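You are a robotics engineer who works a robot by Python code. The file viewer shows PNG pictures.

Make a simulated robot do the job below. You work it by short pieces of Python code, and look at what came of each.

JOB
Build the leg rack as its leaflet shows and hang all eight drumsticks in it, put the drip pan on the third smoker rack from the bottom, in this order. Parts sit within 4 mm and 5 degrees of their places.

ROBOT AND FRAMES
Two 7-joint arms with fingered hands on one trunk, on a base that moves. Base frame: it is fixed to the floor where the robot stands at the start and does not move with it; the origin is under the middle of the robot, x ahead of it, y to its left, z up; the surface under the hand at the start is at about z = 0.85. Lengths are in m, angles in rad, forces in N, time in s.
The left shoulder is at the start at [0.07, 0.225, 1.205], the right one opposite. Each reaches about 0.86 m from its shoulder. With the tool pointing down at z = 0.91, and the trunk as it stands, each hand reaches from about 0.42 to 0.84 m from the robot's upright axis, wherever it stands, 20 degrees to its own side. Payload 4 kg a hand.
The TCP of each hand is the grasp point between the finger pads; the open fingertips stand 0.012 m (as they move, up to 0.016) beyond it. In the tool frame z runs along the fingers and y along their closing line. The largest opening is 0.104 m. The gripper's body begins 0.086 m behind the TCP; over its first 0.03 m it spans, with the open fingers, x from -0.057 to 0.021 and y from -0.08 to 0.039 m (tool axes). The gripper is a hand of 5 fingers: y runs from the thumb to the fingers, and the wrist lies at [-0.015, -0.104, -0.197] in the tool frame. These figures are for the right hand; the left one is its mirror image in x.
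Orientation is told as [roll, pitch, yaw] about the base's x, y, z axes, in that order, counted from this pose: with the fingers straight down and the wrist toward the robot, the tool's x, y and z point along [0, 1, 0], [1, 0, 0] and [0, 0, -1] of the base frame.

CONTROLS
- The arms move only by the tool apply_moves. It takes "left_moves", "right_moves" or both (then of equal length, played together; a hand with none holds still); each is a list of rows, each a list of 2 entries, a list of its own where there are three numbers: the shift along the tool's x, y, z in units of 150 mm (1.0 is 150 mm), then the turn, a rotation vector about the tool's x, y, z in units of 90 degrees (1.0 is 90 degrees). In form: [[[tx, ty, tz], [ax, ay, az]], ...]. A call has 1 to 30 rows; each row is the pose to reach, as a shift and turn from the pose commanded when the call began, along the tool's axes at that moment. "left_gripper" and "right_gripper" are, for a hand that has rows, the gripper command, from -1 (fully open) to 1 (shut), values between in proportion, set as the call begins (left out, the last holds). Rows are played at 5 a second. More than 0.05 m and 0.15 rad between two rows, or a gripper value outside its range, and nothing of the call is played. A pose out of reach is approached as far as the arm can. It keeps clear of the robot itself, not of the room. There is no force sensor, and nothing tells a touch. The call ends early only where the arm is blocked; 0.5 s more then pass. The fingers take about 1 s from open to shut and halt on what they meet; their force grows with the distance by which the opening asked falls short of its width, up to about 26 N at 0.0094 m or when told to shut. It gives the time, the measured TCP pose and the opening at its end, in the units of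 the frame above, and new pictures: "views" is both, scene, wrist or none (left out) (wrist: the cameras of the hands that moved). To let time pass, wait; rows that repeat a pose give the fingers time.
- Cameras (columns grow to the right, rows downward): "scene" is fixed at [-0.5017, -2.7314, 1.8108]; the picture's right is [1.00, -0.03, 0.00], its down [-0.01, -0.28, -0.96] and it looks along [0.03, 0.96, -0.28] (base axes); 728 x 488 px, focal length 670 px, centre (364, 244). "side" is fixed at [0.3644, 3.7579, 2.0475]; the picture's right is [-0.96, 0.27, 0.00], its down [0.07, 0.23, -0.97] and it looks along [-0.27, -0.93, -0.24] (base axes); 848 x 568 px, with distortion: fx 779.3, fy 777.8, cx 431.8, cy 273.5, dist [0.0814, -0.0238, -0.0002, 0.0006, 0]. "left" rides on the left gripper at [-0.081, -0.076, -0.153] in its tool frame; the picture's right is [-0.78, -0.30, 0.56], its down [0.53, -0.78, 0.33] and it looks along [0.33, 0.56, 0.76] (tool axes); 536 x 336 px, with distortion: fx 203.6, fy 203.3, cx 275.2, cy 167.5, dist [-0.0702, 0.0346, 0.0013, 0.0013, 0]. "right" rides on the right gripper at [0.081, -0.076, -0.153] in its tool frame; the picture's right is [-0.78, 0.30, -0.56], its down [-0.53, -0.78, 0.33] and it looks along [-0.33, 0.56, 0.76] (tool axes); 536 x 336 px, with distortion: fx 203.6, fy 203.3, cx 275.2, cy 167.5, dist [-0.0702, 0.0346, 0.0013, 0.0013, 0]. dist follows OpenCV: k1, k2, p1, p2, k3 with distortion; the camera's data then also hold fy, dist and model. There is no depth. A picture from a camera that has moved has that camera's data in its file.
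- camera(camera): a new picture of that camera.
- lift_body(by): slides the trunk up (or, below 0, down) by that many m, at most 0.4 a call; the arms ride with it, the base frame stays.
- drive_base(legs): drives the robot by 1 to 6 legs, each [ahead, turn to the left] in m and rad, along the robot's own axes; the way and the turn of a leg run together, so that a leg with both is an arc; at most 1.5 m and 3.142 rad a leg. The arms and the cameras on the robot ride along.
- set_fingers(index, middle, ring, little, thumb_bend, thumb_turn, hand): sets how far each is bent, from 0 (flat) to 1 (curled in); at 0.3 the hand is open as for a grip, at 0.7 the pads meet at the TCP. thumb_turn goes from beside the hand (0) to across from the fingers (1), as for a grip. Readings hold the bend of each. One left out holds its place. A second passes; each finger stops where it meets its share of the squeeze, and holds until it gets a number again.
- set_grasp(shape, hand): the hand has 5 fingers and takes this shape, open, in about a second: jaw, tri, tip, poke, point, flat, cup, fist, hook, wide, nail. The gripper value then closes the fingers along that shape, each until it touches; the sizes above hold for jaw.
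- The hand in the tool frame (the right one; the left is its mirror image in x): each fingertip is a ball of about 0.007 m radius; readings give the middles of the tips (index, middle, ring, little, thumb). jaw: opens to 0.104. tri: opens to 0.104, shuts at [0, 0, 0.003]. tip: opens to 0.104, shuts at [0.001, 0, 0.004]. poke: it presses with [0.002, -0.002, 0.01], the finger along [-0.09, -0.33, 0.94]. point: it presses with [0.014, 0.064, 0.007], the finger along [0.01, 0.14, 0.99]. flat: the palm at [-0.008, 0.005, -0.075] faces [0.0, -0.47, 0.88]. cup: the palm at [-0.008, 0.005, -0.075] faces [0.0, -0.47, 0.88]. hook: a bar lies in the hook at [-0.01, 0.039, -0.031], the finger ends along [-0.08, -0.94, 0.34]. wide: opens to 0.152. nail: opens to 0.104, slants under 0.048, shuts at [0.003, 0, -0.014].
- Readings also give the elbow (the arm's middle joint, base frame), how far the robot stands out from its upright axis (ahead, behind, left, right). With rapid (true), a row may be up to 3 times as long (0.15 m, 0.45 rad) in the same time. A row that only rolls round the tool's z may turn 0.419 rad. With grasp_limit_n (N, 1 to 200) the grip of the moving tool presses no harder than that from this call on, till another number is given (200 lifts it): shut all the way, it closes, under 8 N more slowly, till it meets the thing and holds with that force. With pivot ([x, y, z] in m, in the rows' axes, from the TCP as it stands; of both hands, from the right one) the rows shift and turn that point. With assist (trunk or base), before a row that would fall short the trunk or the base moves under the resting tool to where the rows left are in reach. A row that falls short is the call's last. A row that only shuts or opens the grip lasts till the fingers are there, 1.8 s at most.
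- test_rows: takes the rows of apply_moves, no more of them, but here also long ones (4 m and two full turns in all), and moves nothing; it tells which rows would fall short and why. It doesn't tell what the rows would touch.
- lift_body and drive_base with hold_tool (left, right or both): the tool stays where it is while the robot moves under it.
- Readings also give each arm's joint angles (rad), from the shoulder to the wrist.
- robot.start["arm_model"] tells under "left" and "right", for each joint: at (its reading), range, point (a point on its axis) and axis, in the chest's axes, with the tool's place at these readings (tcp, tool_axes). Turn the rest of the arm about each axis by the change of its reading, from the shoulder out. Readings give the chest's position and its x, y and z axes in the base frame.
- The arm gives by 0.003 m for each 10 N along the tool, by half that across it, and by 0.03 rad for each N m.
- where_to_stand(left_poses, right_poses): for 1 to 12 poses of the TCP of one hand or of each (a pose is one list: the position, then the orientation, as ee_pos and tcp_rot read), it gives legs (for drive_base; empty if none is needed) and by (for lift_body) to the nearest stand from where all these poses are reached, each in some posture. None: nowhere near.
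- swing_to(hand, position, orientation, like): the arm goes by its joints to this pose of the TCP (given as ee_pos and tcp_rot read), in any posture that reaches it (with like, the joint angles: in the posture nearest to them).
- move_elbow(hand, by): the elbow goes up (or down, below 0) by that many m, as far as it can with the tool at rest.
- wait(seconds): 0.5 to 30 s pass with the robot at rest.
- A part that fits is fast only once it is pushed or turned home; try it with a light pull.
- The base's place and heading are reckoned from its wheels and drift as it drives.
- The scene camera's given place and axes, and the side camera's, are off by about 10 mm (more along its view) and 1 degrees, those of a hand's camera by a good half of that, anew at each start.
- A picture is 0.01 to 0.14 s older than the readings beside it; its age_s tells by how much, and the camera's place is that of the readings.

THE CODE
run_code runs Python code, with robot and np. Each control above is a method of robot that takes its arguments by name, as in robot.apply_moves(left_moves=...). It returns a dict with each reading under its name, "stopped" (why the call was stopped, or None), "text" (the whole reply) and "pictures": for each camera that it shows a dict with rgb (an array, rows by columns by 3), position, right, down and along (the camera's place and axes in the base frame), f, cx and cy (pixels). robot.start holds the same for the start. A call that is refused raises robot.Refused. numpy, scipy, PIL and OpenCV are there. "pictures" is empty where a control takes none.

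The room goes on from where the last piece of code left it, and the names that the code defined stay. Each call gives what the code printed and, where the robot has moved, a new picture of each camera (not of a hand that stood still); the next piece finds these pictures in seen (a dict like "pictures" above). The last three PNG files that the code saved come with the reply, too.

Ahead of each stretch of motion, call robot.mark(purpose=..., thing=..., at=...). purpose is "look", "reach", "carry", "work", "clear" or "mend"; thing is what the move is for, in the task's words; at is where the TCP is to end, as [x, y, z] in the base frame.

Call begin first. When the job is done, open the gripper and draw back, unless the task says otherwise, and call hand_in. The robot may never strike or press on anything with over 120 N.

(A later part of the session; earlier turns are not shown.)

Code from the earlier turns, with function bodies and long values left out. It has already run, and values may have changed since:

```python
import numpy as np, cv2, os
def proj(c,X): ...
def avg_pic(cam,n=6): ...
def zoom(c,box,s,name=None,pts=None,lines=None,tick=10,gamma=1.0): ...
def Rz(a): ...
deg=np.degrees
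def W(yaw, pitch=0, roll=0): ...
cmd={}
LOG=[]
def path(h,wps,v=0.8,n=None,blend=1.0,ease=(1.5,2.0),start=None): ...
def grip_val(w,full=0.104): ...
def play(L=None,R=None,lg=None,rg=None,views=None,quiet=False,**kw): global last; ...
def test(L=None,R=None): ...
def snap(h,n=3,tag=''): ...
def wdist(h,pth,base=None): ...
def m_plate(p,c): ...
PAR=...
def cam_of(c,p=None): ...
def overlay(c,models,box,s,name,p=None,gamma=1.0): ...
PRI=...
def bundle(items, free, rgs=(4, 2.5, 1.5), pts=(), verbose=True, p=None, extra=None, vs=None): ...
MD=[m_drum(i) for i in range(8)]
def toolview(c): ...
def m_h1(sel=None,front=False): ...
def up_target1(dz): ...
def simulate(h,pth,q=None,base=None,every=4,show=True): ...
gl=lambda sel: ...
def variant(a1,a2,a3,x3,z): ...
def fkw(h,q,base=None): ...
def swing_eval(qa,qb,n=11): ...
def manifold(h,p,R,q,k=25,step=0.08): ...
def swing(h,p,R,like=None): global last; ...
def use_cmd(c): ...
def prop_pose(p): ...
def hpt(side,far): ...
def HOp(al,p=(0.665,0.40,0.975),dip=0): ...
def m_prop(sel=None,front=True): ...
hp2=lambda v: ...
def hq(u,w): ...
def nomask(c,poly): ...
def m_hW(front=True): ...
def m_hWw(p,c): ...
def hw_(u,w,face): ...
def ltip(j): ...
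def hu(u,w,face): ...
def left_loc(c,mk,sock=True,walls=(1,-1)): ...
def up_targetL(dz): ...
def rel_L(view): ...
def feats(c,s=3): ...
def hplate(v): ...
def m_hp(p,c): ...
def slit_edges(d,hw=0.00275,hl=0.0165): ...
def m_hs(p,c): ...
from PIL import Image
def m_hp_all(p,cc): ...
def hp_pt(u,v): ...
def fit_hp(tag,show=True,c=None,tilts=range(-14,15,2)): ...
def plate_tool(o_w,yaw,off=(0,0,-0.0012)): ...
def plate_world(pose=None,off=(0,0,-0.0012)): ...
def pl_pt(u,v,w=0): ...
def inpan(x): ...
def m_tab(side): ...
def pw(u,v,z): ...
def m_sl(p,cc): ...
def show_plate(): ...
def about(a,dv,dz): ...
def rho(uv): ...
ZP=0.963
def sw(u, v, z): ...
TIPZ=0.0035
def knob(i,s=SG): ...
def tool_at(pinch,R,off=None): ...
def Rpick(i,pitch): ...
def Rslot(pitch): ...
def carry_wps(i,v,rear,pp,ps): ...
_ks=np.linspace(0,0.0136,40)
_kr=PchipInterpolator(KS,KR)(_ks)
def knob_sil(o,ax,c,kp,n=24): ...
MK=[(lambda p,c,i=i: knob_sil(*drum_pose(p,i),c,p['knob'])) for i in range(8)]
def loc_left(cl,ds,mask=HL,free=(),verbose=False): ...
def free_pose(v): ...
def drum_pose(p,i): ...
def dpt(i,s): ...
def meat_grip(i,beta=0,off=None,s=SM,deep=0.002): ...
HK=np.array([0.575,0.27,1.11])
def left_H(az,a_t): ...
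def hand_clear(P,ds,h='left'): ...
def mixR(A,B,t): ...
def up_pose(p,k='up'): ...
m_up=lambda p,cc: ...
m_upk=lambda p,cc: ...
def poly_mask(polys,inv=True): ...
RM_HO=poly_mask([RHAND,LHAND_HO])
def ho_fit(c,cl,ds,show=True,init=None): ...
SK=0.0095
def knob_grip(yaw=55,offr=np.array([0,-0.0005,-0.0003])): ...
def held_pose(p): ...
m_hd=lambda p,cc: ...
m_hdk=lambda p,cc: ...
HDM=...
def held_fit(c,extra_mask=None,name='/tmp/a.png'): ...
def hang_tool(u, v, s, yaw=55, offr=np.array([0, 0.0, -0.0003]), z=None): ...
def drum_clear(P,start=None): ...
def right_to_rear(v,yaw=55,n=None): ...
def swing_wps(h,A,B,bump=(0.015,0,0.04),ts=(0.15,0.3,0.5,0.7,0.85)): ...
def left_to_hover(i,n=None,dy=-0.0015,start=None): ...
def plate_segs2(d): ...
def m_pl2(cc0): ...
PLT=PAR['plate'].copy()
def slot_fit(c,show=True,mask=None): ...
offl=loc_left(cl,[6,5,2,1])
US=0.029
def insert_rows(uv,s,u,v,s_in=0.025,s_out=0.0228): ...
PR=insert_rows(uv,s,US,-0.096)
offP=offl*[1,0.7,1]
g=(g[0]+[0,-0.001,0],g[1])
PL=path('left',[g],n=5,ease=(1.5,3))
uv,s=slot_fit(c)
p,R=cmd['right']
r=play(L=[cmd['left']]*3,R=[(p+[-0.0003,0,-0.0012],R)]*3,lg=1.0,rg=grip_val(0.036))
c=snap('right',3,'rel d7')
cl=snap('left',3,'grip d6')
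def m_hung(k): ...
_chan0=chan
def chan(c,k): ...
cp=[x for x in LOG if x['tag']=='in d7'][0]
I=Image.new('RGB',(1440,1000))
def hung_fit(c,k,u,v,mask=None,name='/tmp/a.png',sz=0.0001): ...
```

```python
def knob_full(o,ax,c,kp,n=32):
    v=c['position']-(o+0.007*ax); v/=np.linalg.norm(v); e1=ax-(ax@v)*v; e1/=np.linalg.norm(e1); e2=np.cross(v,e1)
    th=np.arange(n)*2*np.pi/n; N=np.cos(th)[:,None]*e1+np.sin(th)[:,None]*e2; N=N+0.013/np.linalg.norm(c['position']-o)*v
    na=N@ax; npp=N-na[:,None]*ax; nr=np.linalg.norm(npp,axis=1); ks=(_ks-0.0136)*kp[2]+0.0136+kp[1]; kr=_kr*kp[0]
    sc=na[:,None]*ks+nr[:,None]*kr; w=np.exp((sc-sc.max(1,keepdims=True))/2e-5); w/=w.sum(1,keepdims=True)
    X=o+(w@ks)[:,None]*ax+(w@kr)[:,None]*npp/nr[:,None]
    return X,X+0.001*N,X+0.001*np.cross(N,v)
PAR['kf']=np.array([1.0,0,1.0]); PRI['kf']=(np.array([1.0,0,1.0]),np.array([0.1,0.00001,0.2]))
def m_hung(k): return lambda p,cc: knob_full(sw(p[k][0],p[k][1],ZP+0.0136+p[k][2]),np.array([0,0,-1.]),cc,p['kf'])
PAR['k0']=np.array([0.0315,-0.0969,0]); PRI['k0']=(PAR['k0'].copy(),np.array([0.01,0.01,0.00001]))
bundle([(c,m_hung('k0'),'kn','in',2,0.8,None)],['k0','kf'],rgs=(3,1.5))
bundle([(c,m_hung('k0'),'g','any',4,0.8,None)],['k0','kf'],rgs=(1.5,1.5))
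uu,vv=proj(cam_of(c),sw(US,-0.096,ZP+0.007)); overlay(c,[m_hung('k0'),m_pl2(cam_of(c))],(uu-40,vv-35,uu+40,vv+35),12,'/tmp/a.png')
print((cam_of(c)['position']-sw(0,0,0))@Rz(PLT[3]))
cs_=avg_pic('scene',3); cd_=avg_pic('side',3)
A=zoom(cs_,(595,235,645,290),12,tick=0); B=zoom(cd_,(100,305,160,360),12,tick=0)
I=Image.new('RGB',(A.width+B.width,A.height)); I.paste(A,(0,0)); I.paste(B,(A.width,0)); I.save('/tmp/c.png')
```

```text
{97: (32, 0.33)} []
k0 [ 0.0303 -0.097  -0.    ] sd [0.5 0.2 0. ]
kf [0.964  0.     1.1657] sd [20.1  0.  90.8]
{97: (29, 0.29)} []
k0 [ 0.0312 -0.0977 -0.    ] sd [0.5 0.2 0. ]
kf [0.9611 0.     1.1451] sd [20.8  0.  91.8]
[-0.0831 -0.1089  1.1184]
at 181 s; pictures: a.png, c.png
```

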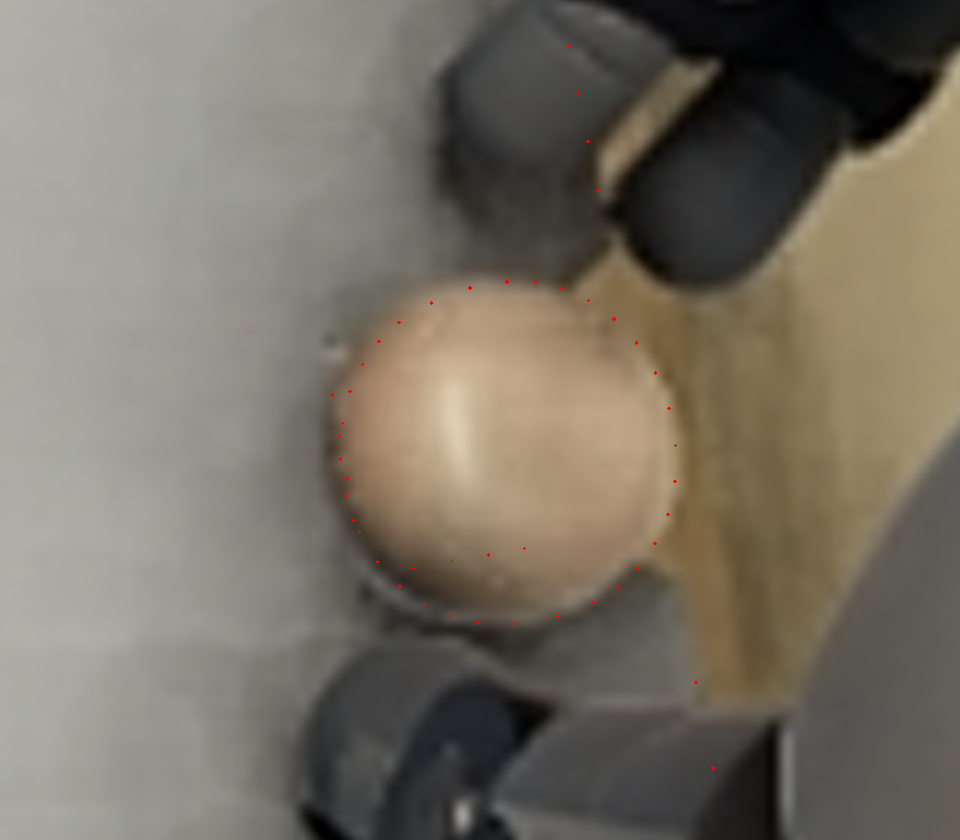

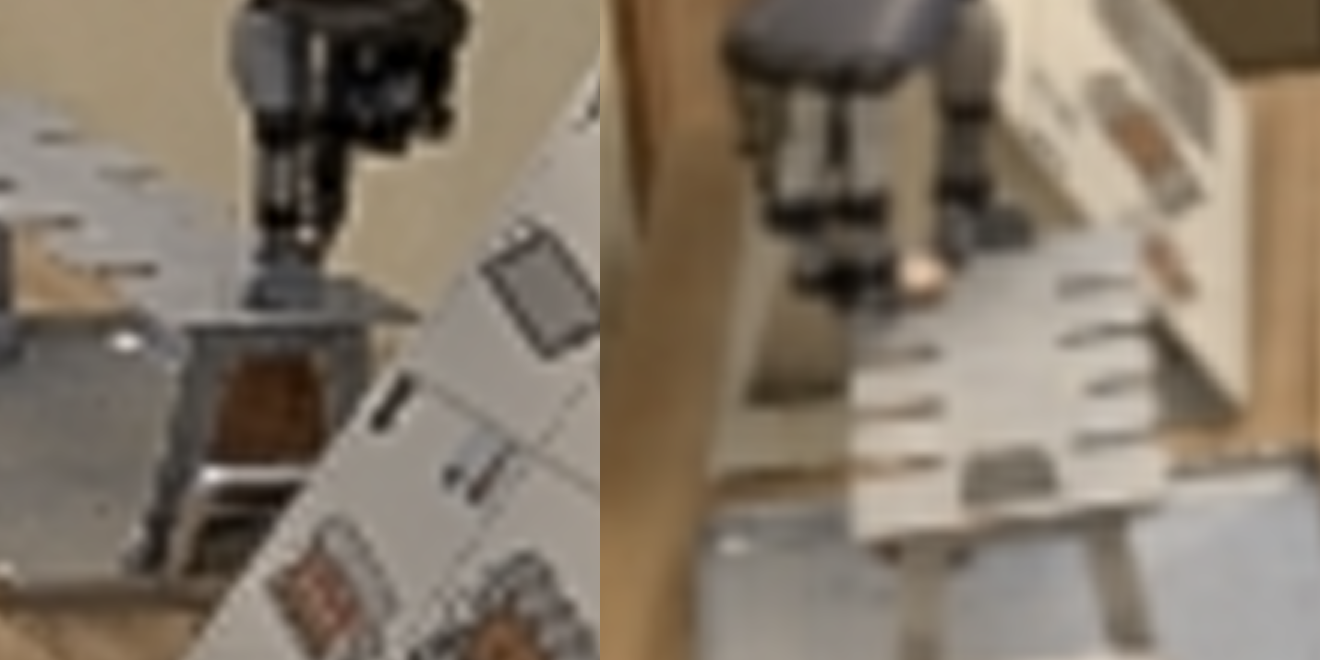

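```python
PAR['kf']=np.array([0.965,0,1.15]); KNOBS=[sw(0.031,-0.097,ZP+0.008)]
def phaseC(i,ds,yaw=55):
    p,R=cmd['left']; H=left_H(0,None); up=(p+[0,0,0.04],R)
    PL=path('left',[up]+swing_wps('left',up,H,bump=(0.015,0,0.035)),v=0.85,ease=(3.5,3))
    RK=Rz(PLT[3])@W(yaw,3); w=(HK+[0.005,0.002,0.04]-RK@[0,0,TIPZ],RK); p,R=cmd['right']
    PR=path('right',[(p+[0,0,0.04],R),(np.array([0.5*p[0]+0.5*w[0][0]+0.03,0.5*p[1]+0.5*w[0][1],1.155]),mixR(R,RK,0.6)),w],n=len(PL)-1,ease=(3,3))
    print(len(PL),hand_clear(PL,ds).min(),wdist('left',PL).min().round(3),'min z after lift',min(p[2] for p,R in PL[3:]).round(3))
    t=test(L=PL,R=PR); assert 'every row' in t, t
    robot.mark(purpose='carry',thing=NAMES[i],at=list(map(float,H[0])))
    r=play(L=PL,R=PR,rg=grip_val(0.042),quiet=True); print(r['time_s'],r['stopped'],r['left_fingertips'],r['left_gripper_width'])
    cl=snap('left',3,'HO d%d'%i); cl['id']=len(LOG)-1
    c=snap('right',3,'HO d%d'%i); c['id']=len(LOG)-1; use_cmd(c)
    return c,cl
NAMES={7:'first drumstick',6:'second drumstick',5:'third drumstick',4:'fourth drumstick'}
c,cl=phaseC(6,range(6))
PAR['knob']=np.array([0.965,-0.001,1.1])
offr=ho_fit(c,cl,[0,1,2,3,5],init=[HK[0]+0.004,HK[1]+0.004,HK[2]+0.0105,-0.02,0])
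```

```text
18 26.0 0.322 min z after lift 0.922
185.4 None [[-0.0091, 0.0252, 0.004], [0.0081, 0.0255, 0.004], [0.025, -0.0047, -0.0648], [0.0371, -0.0057, -0.0701], [0.0001, -0.0313, 0.0028]] 0.0393
{100: (50, 0.47), 99: (9, 0.31)} []
up [ 0.5779  0.2741  1.1207  0.0255 -0.0139] sd [0.6 0.3 0.6 7.2 5.3]
right fit-cmd [-1.6 -0.8 -1. ] knob-HK [3.2 3.9 1.2] lean deg [ 1.5 -0.8]
at 185 s; pictures: scene, right, left, side, a.png
```

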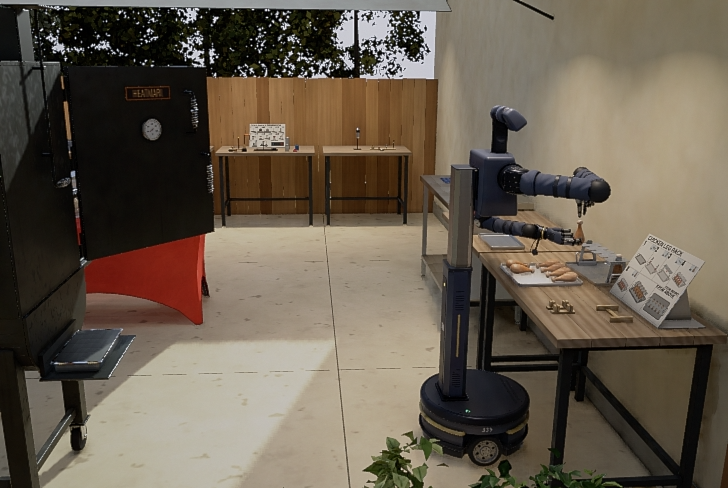

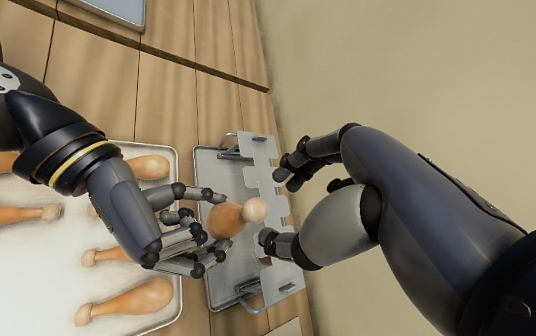

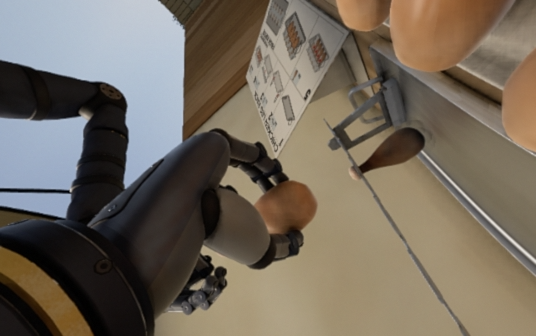

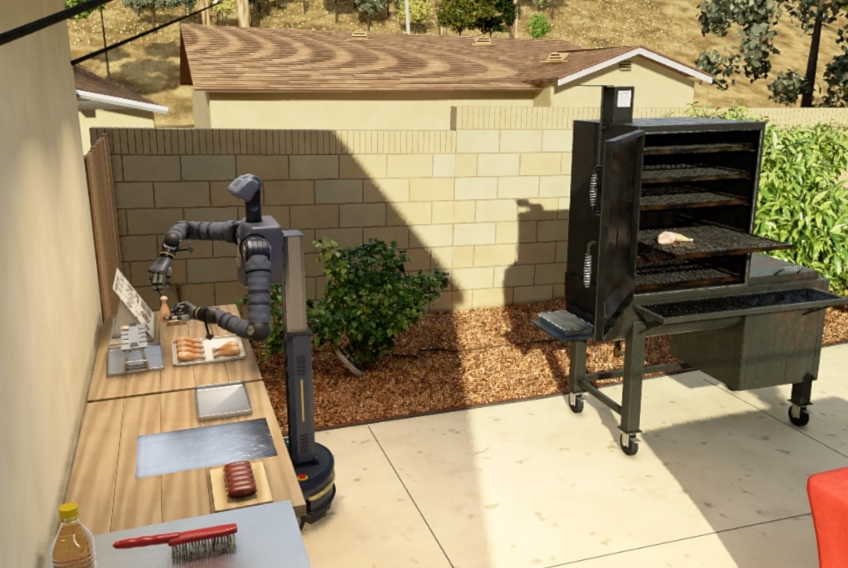

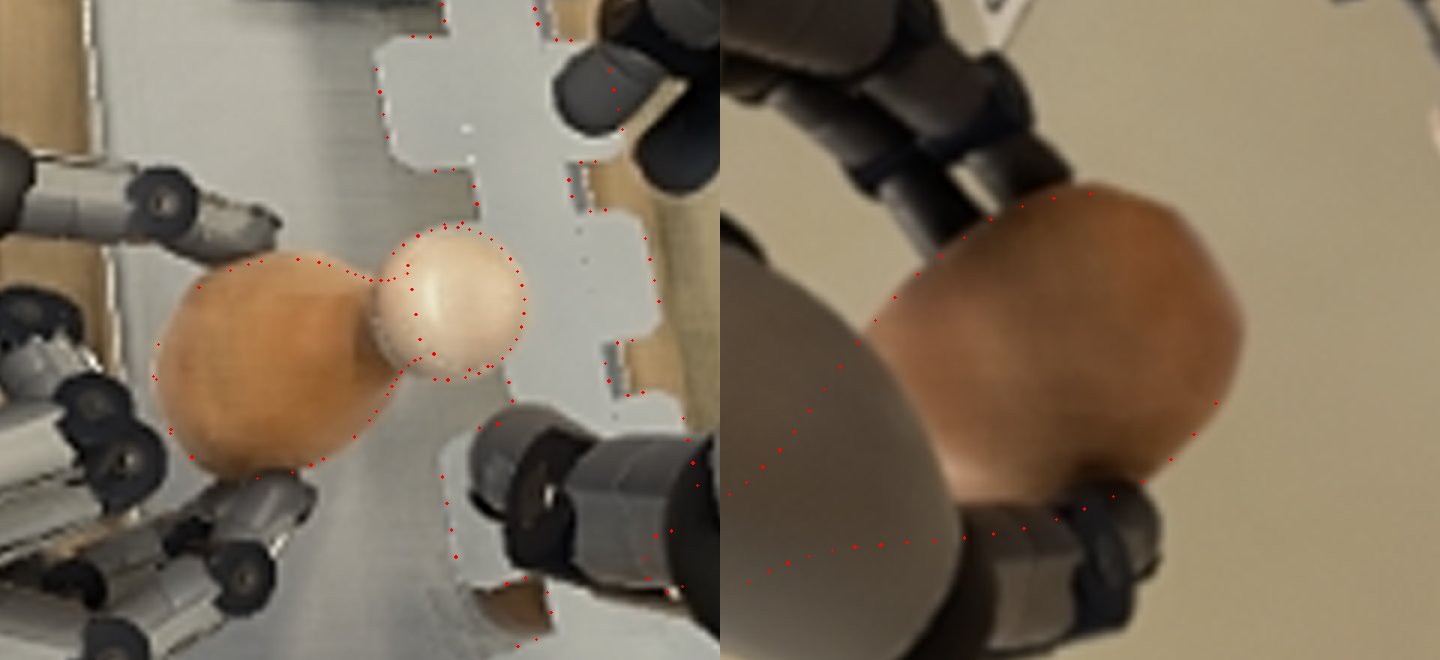

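```python
def take_knob(i,offr,yaw=55):
    global SK
    SK=0.009; gk=knob_grip(yaw,np.array([offr[0],offr[1],-0.0012]))
    robot.mark(purpose='reach',thing=NAMES[i],at=list(map(float,gk[0])))
    r=play(R=path('right',[(gk[0]+[0,0,0.018],gk[1]),gk],n=4,ease=(1.5,2.5)),grasp_limit_n=9,quiet=True)
    r=play(R=[gk],rg=1.0,quiet=True); t=np.array(r['right_fingertips']); print(r['time_s'],t[[0,1,4]].tolist(),'span',round((t[0,1]+t[1,1])/2-t[4,1],4))
    c=snap('right',3,'HO2 d%d'%i); c['id']=len(LOG)-1; use_cmd(c); held_fit(c); return c
def held_fit(c,name='/tmp/a.png',meat=True):
    tv=toolview(c); t=c['tips']; cy=(t[0,1]+t[1,1])/2; yc=t[4,1]+(cy-t[4,1])*19/35.7; xc=(t[0,0]+t[1,0])/2
    PRI['hD']=(np.array([xc,yc,-0.007,PAR['hD'][3]*(not meat),PAR['hD'][4]*(not meat)]),np.array([0.0005,0.0005,0.005]+[0.1 if meat else 0.003]*2)); PAR['hD'][:2]=xc,yc
    mf=lambda p,cc: knob_full(*held_pose(p),cc,p['kf']); mk=HDM.copy(); mk[196:222,258:270]=False
    bundle([(tv,mf,'kn','in',2,0.8,mk)]+([(tv,m_hd,'rb','in',3,0.8,HDM)] if meat else []),['hD'],rgs=(6,3,2),verbose=False)
    v=PAR['hD']; o,a=held_pose(PAR); print('held: knob end',(v[:3]*1000).round(1),'tips at s',round((0.0038-v[2])*1000,1),'lean',deg(v[3:]).round(1),'world lean',deg((c['cmd'][1]@a)[:2]).round(1))
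    if name: overlay(tv,[m_hd,mf],(190,160,320,270),6,name)
held_fit([x for x in LOG if x['tag']=='HO3 d7'][0],name=None)
c=take_knob(6,offr)
```

```text
held: knob end [-0.  -0.7 -8.2] tips at s 12.0 lean [ 1.2 -0.1] world lean [0.2 0.1]
188.1 [[0.009, 0.0159, 0.0042], [-0.0089, 0.0169, 0.0036], [0.0001, -0.0181, 0.0025]] span 0.0345
held: knob end [ 0.4  0.5 -5. ] tips at s 8.8 lean [ 1.7 -0.9] world lean [ 2.5 -0.5]
at 188 s; pictures: scene, right, side, a.png
```

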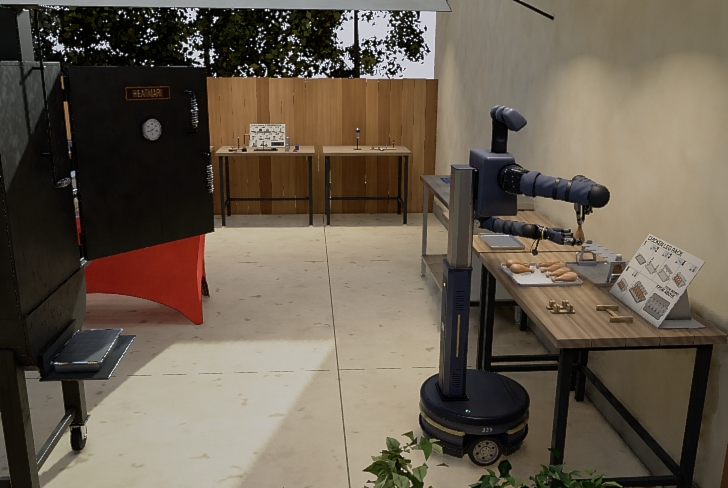

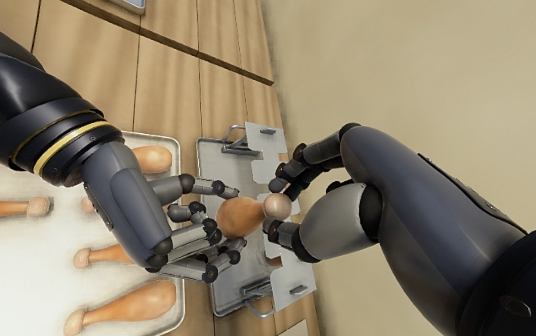

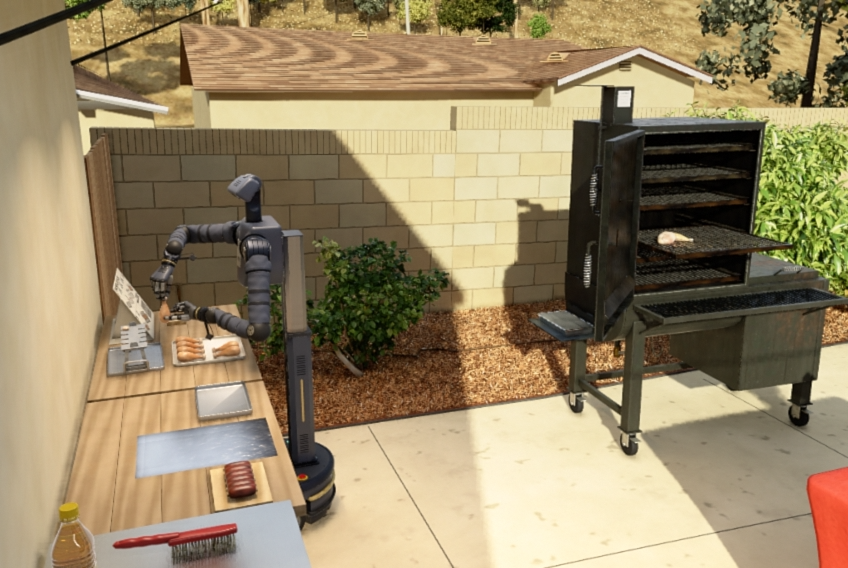

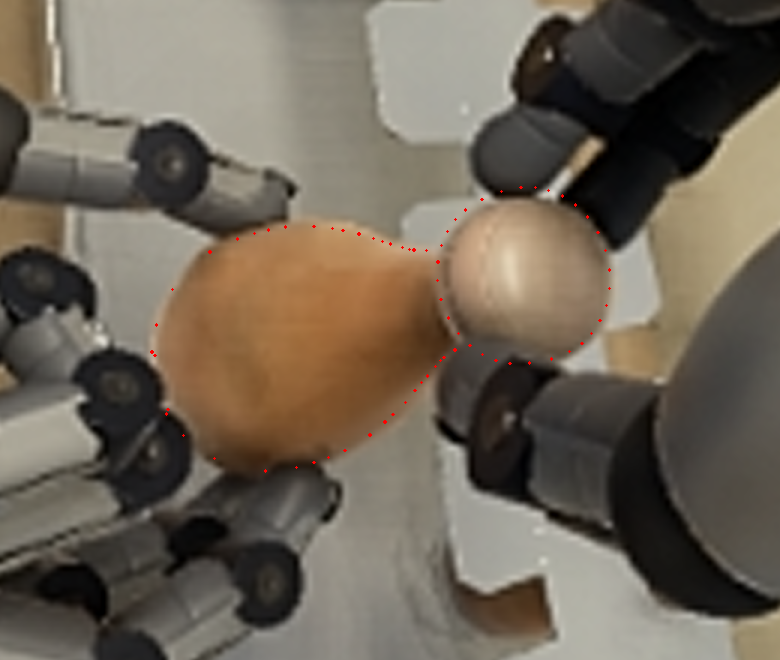

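```python
offRs=np.array([-0.0012,0.0005,-0.002])
def right_to_rear(v,yaw=55,n=None):
    f=lambda u,z=None: hang_tool(u,v,0.024,yaw,offRs,z)
    p,R=cmd['right']; a=f(0.0,1.088); a=(a[0],mixR(R,a[1],0.7))
    return path('right',[a,f(0.087,1.085),f(0.085,1.01),f(0.064)],v=0.6,ease=(2.5,3),n=n,blend=0.8)
def phaseA(i,v,nxt,ds,yaw=55,PRf=None,PLf=None):
    PR=(PRf or right_to_rear)(v,yaw); p,R=cmd['left']; back=(p-0.012*R[:,2],R)
    PL,g=(PLf or left_to_hover)(nxt,start=back)
    PL=[cmd['left']]*2+[back]+PL; PR=[cmd['right']]*2+PR
    print(len(PL),len(PR),drum_clear(PR),hand_clear(PL,ds).min(),wdist('left',PL).min().round(3),wdist('right',PR).max().round(3))
    t=test(L=PL,R=PR); assert 'every row' in t, t
    robot.mark(purpose='carry',thing=NAMES[i],at=list(map(float,PR[-1][0])))
    r=play(L=PL,R=PR,lg=grip_val(0.058),quiet=True); t=np.array(r['right_fingertips']); print(r['time_s'],r['stopped'],'span',round((t[0,1]+t[1,1])/2-t[4,1],4))
    c=snap('right',3,'pre d%d'%i); c['id']=len(LOG)-1; use_cmd(c)
    cl=snap('left',3,'hover d%d'%nxt); cl['id']=len(LOG)-1
    return c,cl
c,cl=phaseA(6,-0.032,5,range(6))
held_fit(c,meat=False); uv,s=slot_fit(c)
offl=loc_left(cl,[5,4,1,0]); overlay(cl,[MD[5],MD[4],MK[4]],(200,160,400,336),4,'/tmp/c.png')
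hung_fit(c,'k0',0.031,-0.097,name=None)
```

```text
18 16 [78. 78. 74. 61. 44. 37. 35. 34. 33. 30. 24. 13. 10. 10.  8.  7.] 43.0 0.29 0.564
193.0 None span 0.0338
held: knob end [-0.3  0.2 -5. ] tips at s 8.8 lean [ 1.7 -0.9] world lean [-0. -0.]
{102: (99, 0.14)} []
v102 [-0.0032 -0.0005 -0.0006 -0.0004 -0.      0.0042] sd [0.5 0.4 0.2 1.6 2.7 1.2]
fit-cmd [-2.8  1.1 -2.4] neck at u,v [ 62.9 -32.1] plate top at s 23.7 lean [ 0.1 -0.1]
fit-cmd [-2.1  1.1  2.1] [ 0.19  0.24 -0.01]
k0 [ 29.5 -97.5   0. ]
at 193 s; pictures: scene, right, left, side, a.png, b.png, c.png
```

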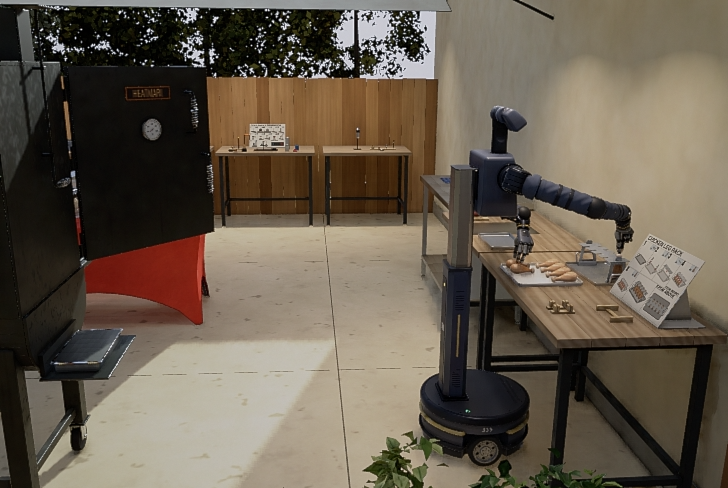

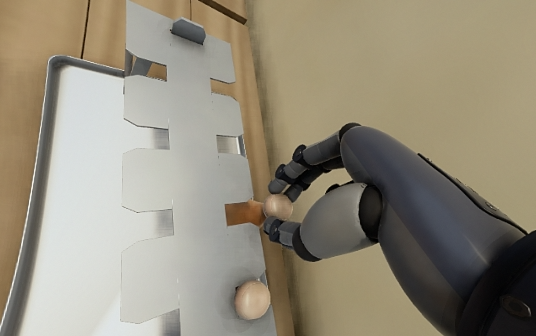

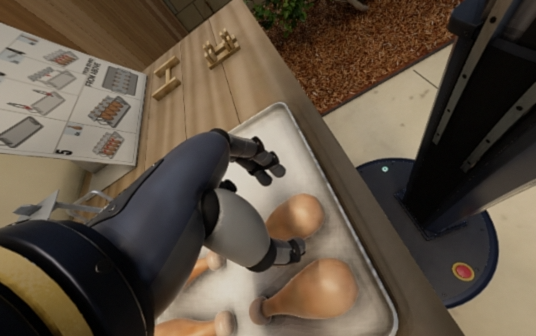

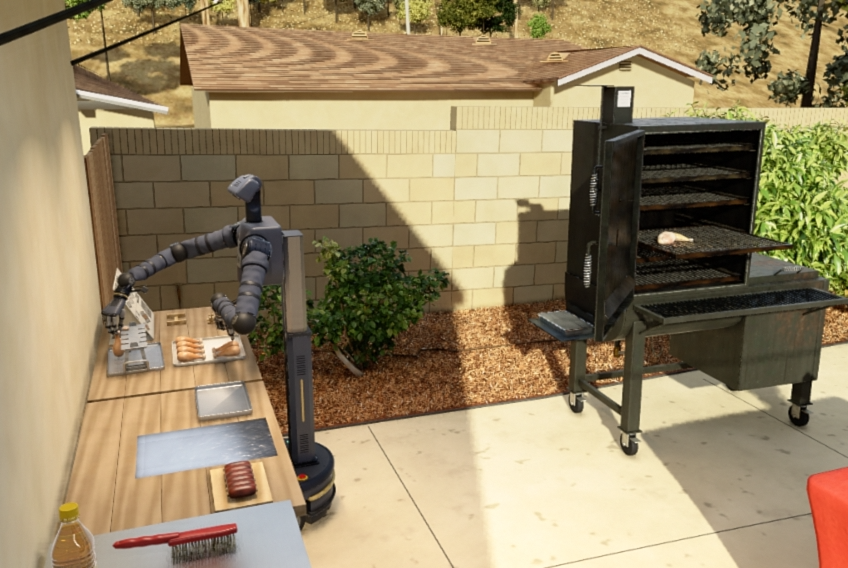

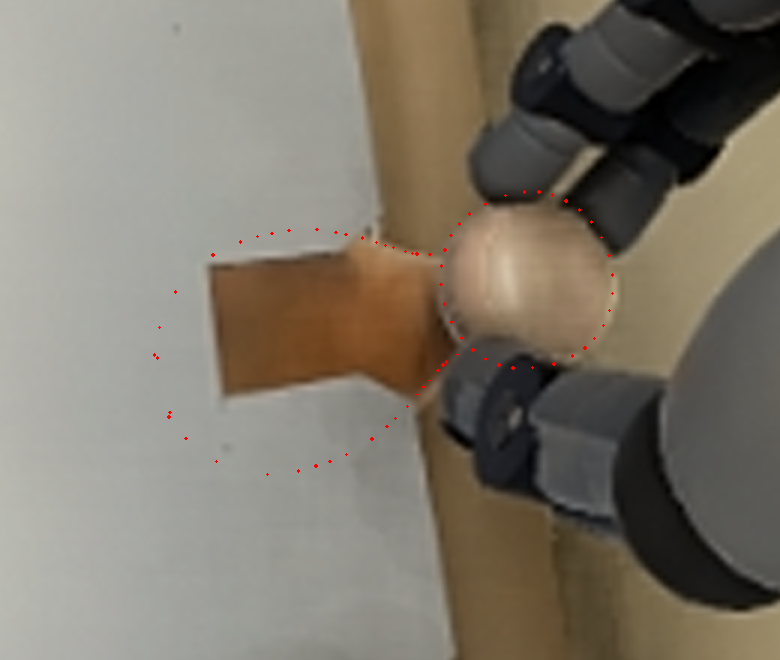

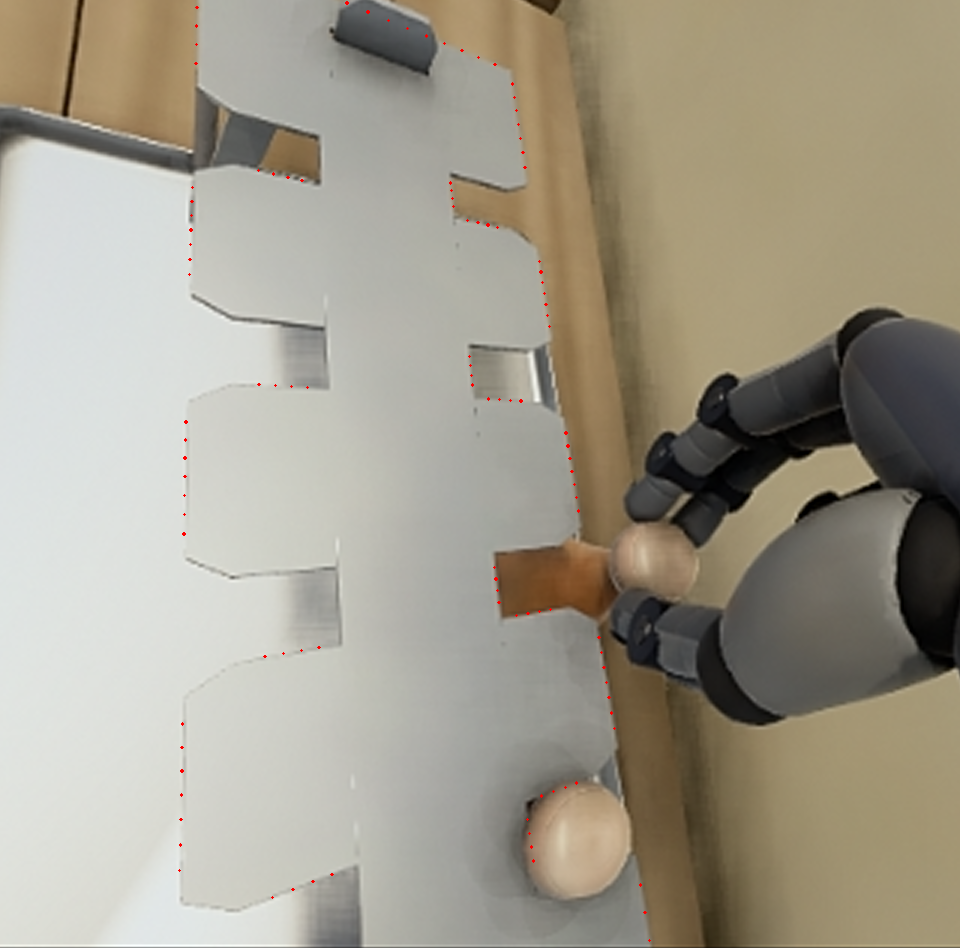

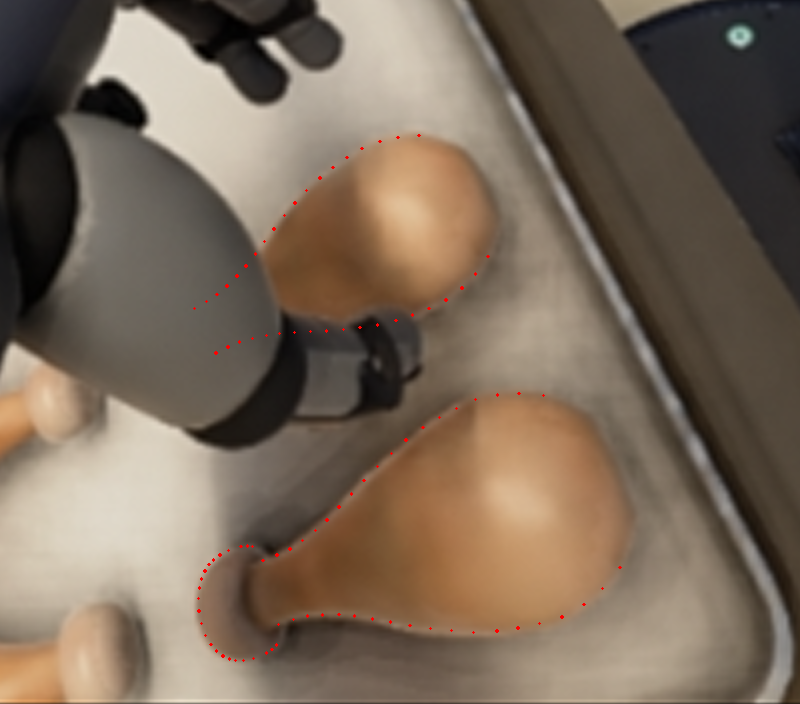

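```python
US=0.0285
def phaseB(i,k,uv,s,u,v,nxt,offl,gfun=None):
    st=0.0038-PAR['hD'][2]
    PR=insert_rows(uv,s,u,v,s_in=max(0.0235,st+0.012),s_out=st+0.0098); PL=None
    if nxt is not None:
        g=gfun(nxt,offl) if gfun else meat_grip(nxt,0,offl*[1,0.7,1])[0]
        PL=path('left',[g],n=5,ease=(1.5,3))
    r=play(L=PL,R=PR,quiet=True)
    c=snap('right',3,'in d%d'%i); c['id']=len(LOG)-1; use_cmd(c); uv2,s2=slot_fit(c,show=False)
    assert not r['stopped'] and abs(uv2[0]-u)<0.003 and abs(uv2[1]-v)<0.002, 'look first'
    p,R=cmd['right']; d=Rz(PLT[3])@[np.clip(u-uv2[0],-0.0015,0.0015),0,0]+[0,0,np.clip(st+0.009-s2,-0.002,0)]
    robot.mark(purpose='clear',thing=NAMES[i],at=list(map(float,p+[0,0,0.04])))
    r=play(L=[cmd['left']]*3 if PL else None,R=[(p+d,R)]*3,lg=1.0 if PL else None,rg=grip_val(0.036),quiet=True)
    print(r['time_s'],'left',np.array(r['left_fingertips'])[[0,1,4]].tolist(),r['left_gripper_width'])
    c=snap('right',3,'rel d%d'%i); c['id']=len(LOG)-1; use_cmd(c); slot_fit(c,show=False)
    hung_fit(c,k,u,v); KNOBS.append(sw(PAR[k][0],PAR[k][1],ZP+0.008)); return c
c=phaseB(6,'k1',uv,s,US,-0.032,5,offl)
```

```text
fit-cmd [-2.7  0.3 -2.6] neck at u,v [ 28.5 -32.8] plate top at s 18.4 lean [ 0.  -0.1]
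196.5 left [[-0.0098, 0.0261, 0.0042], [0.0086, 0.0268, 0.004], [0.0004, -0.0292, 0.0026]] 0.0415
fit-cmd [-2.8 -0.1 -1.4] neck at u,v [ 28.4 -33.1] plate top at s 19.0 lean [ 0.1 -0.1]
k1 [ 30.7 -33.4   0. ]
at 197 s; pictures: scene, right, left, side, a.png
```

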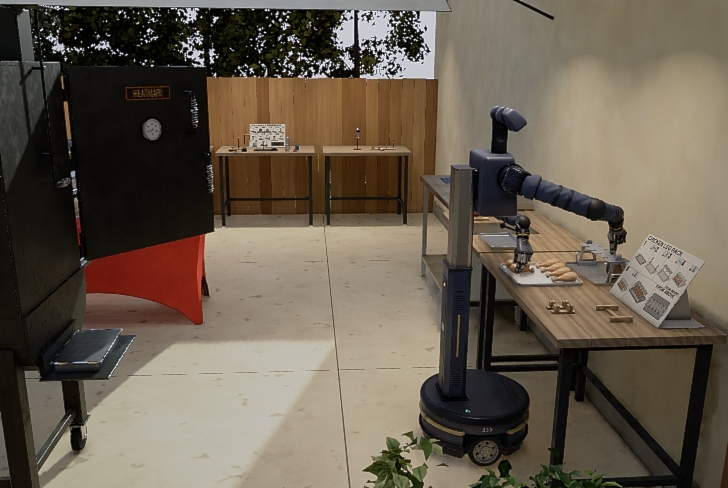

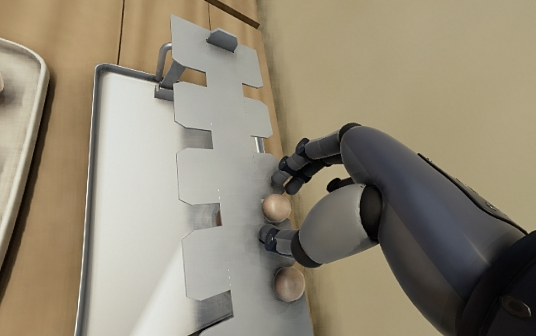

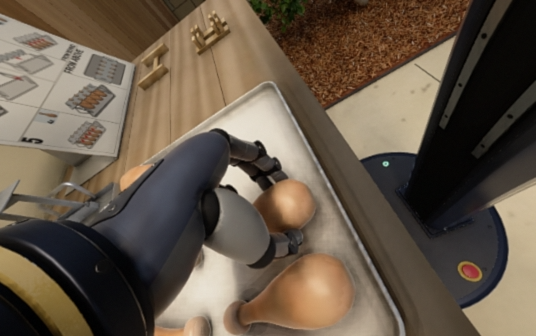

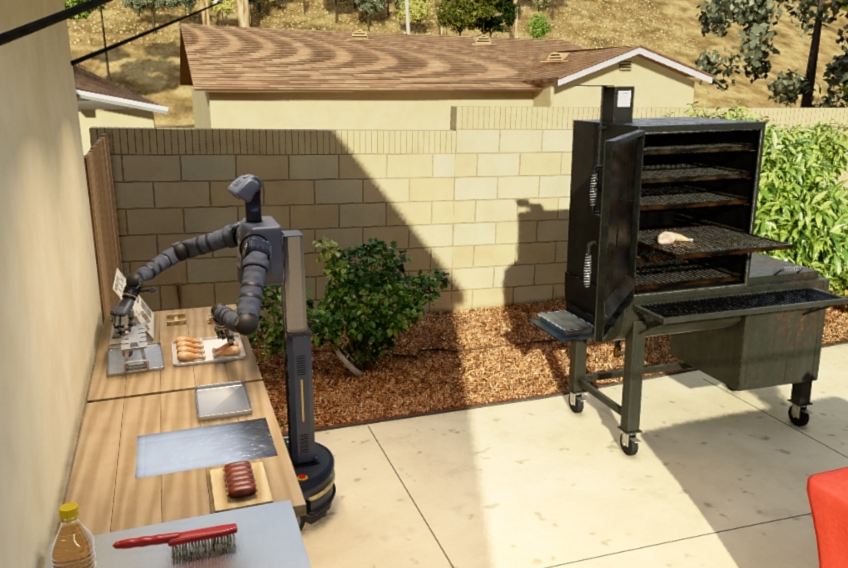

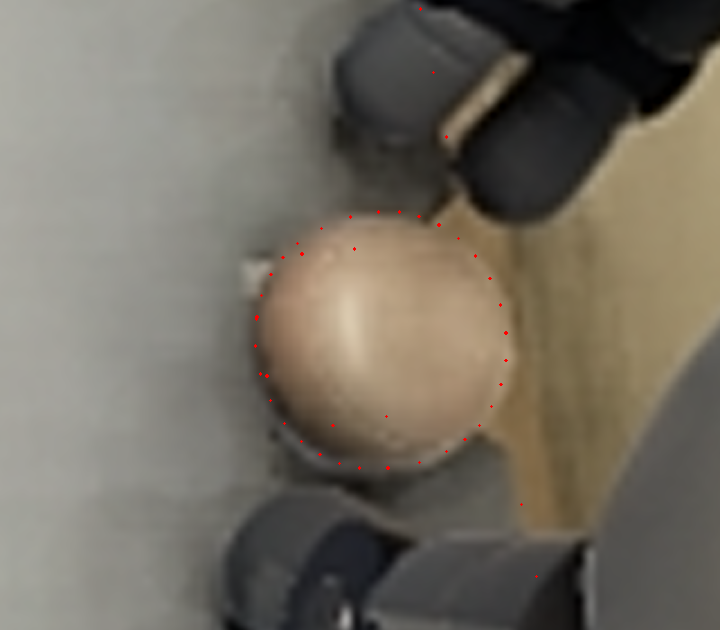

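```python
c,cl=phaseC(5,range(5))
offr=ho_fit(c,cl,[0,1,2,3],init=[HK[0]+0.003,HK[1]+0.002,HK[2]+0.0105,0.0,0])
```

```text
18 25.0 0.296 min z after lift 0.922
200.6 None [[-0.0094, 0.0259, 0.0029], [0.0082, 0.0267, 0.004], [0.0252, -0.0049, -0.0651], [0.0374, -0.0061, -0.0713], [0.0004, -0.0292, 0.0026]] 0.0407
{107: (45, 0.32), 106: (7, 0.29)} []
up [0.5762 0.2697 1.1222 0.0355 0.0266] sd [0.7 0.3 0.7 7.8 6.1]
right fit-cmd [-0.2 -0.9 -0.2] knob-HK [ 1.6 -0.   2.8] lean deg [2.  1.5]
at 201 s; pictures: scene, right, left, side, a.png
```

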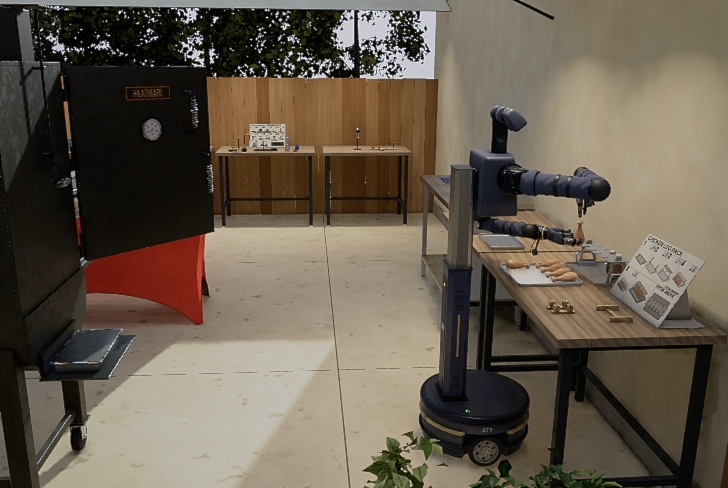

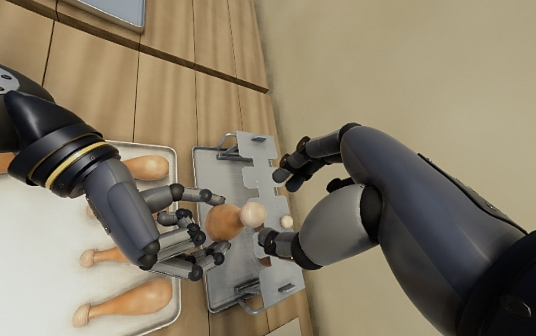

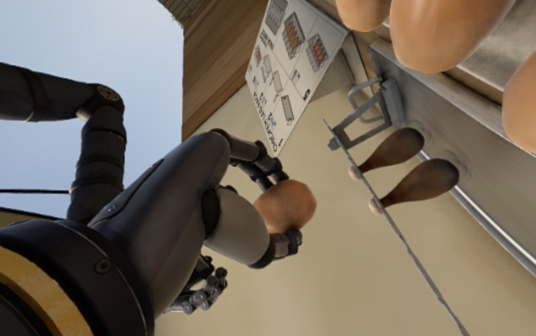

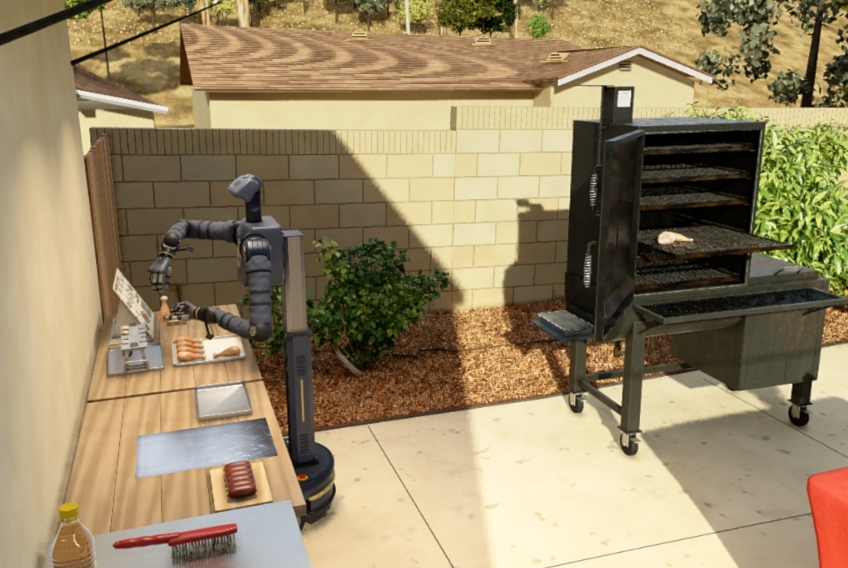

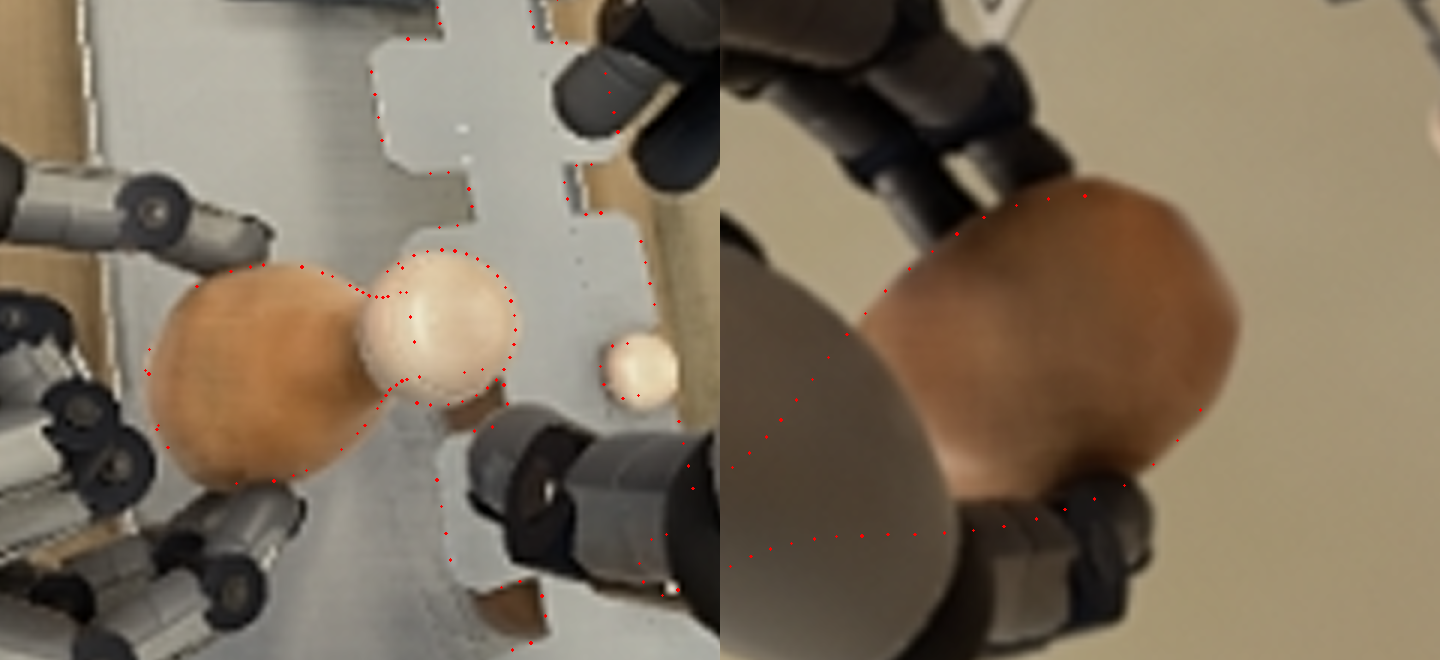

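```python
def ho_refit(c,cl,z=1.1208,sz=0.0005):
    PAR['up'][2]=z; PRI['up']=(PAR['up'].copy(),np.array([0.01,0.01,sz,0.1,0.1]))
    mf=lambda p,cc: knob_full(*up_pose(p),cc,p['kf']); mk=RM_HO.copy()
    u,v=proj(cam_of(c),up_pose(PAR)[0]+[0,0,-0.007]); mk[int(v-7):int(v+11),int(u-16):int(u-6)]=False
    bundle([(c,m_up,'rb','in',4,0.8,RM_HO),(c,mf,'kn','in',2,0.8,mk)],['up'],rgs=(4,2),verbose=False)
    o,a=up_pose(PAR); print('knob-HK',((o+0.0095*a-HK)*1000).round(1),'lean deg',deg(a[:2]).round(1))
ho_refit(c,cl)
def take_knob(i,offr,yaw=55,sk=0.010):
    global SK
    SK=sk; gk=knob_grip(yaw,np.array([offr[0],offr[1],-0.0012]))
    robot.mark(purpose='reach',thing=NAMES[i],at=list(map(float,gk[0])))
    r=play(R=path('right',[(gk[0]+[0,0,0.018],gk[1]),gk],n=4,ease=(1.5,2.5)),grasp_limit_n=9,quiet=True)
    r=play(R=[gk],rg=1.0,quiet=True); t=np.array(r['right_fingertips']); print(r['time_s'],t[[0,1,4]].tolist(),'span',round((t[0,1]+t[1,1])/2-t[4,1],4))
    c=snap('right',3,'HO2 d%d'%i); c['id']=len(LOG)-1; use_cmd(c); held_fit(c); return c
c=take_knob(5,offr)
```

```text
knob-HK [ 1.8 -0.1  1.5] lean deg [2.2 1.6]
203.3 [[0.0081, 0.0171, 0.0046], [-0.0091, 0.0184, 0.0041], [0.0002, -0.0177, 0.0032]] span 0.0354
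held: knob end [-0.3  1.4 -5.6] tips at s 9.4 lean [ 0. -2.] world lean [4.2 0.2]
at 203 s; pictures: scene, right, side, a.png
```

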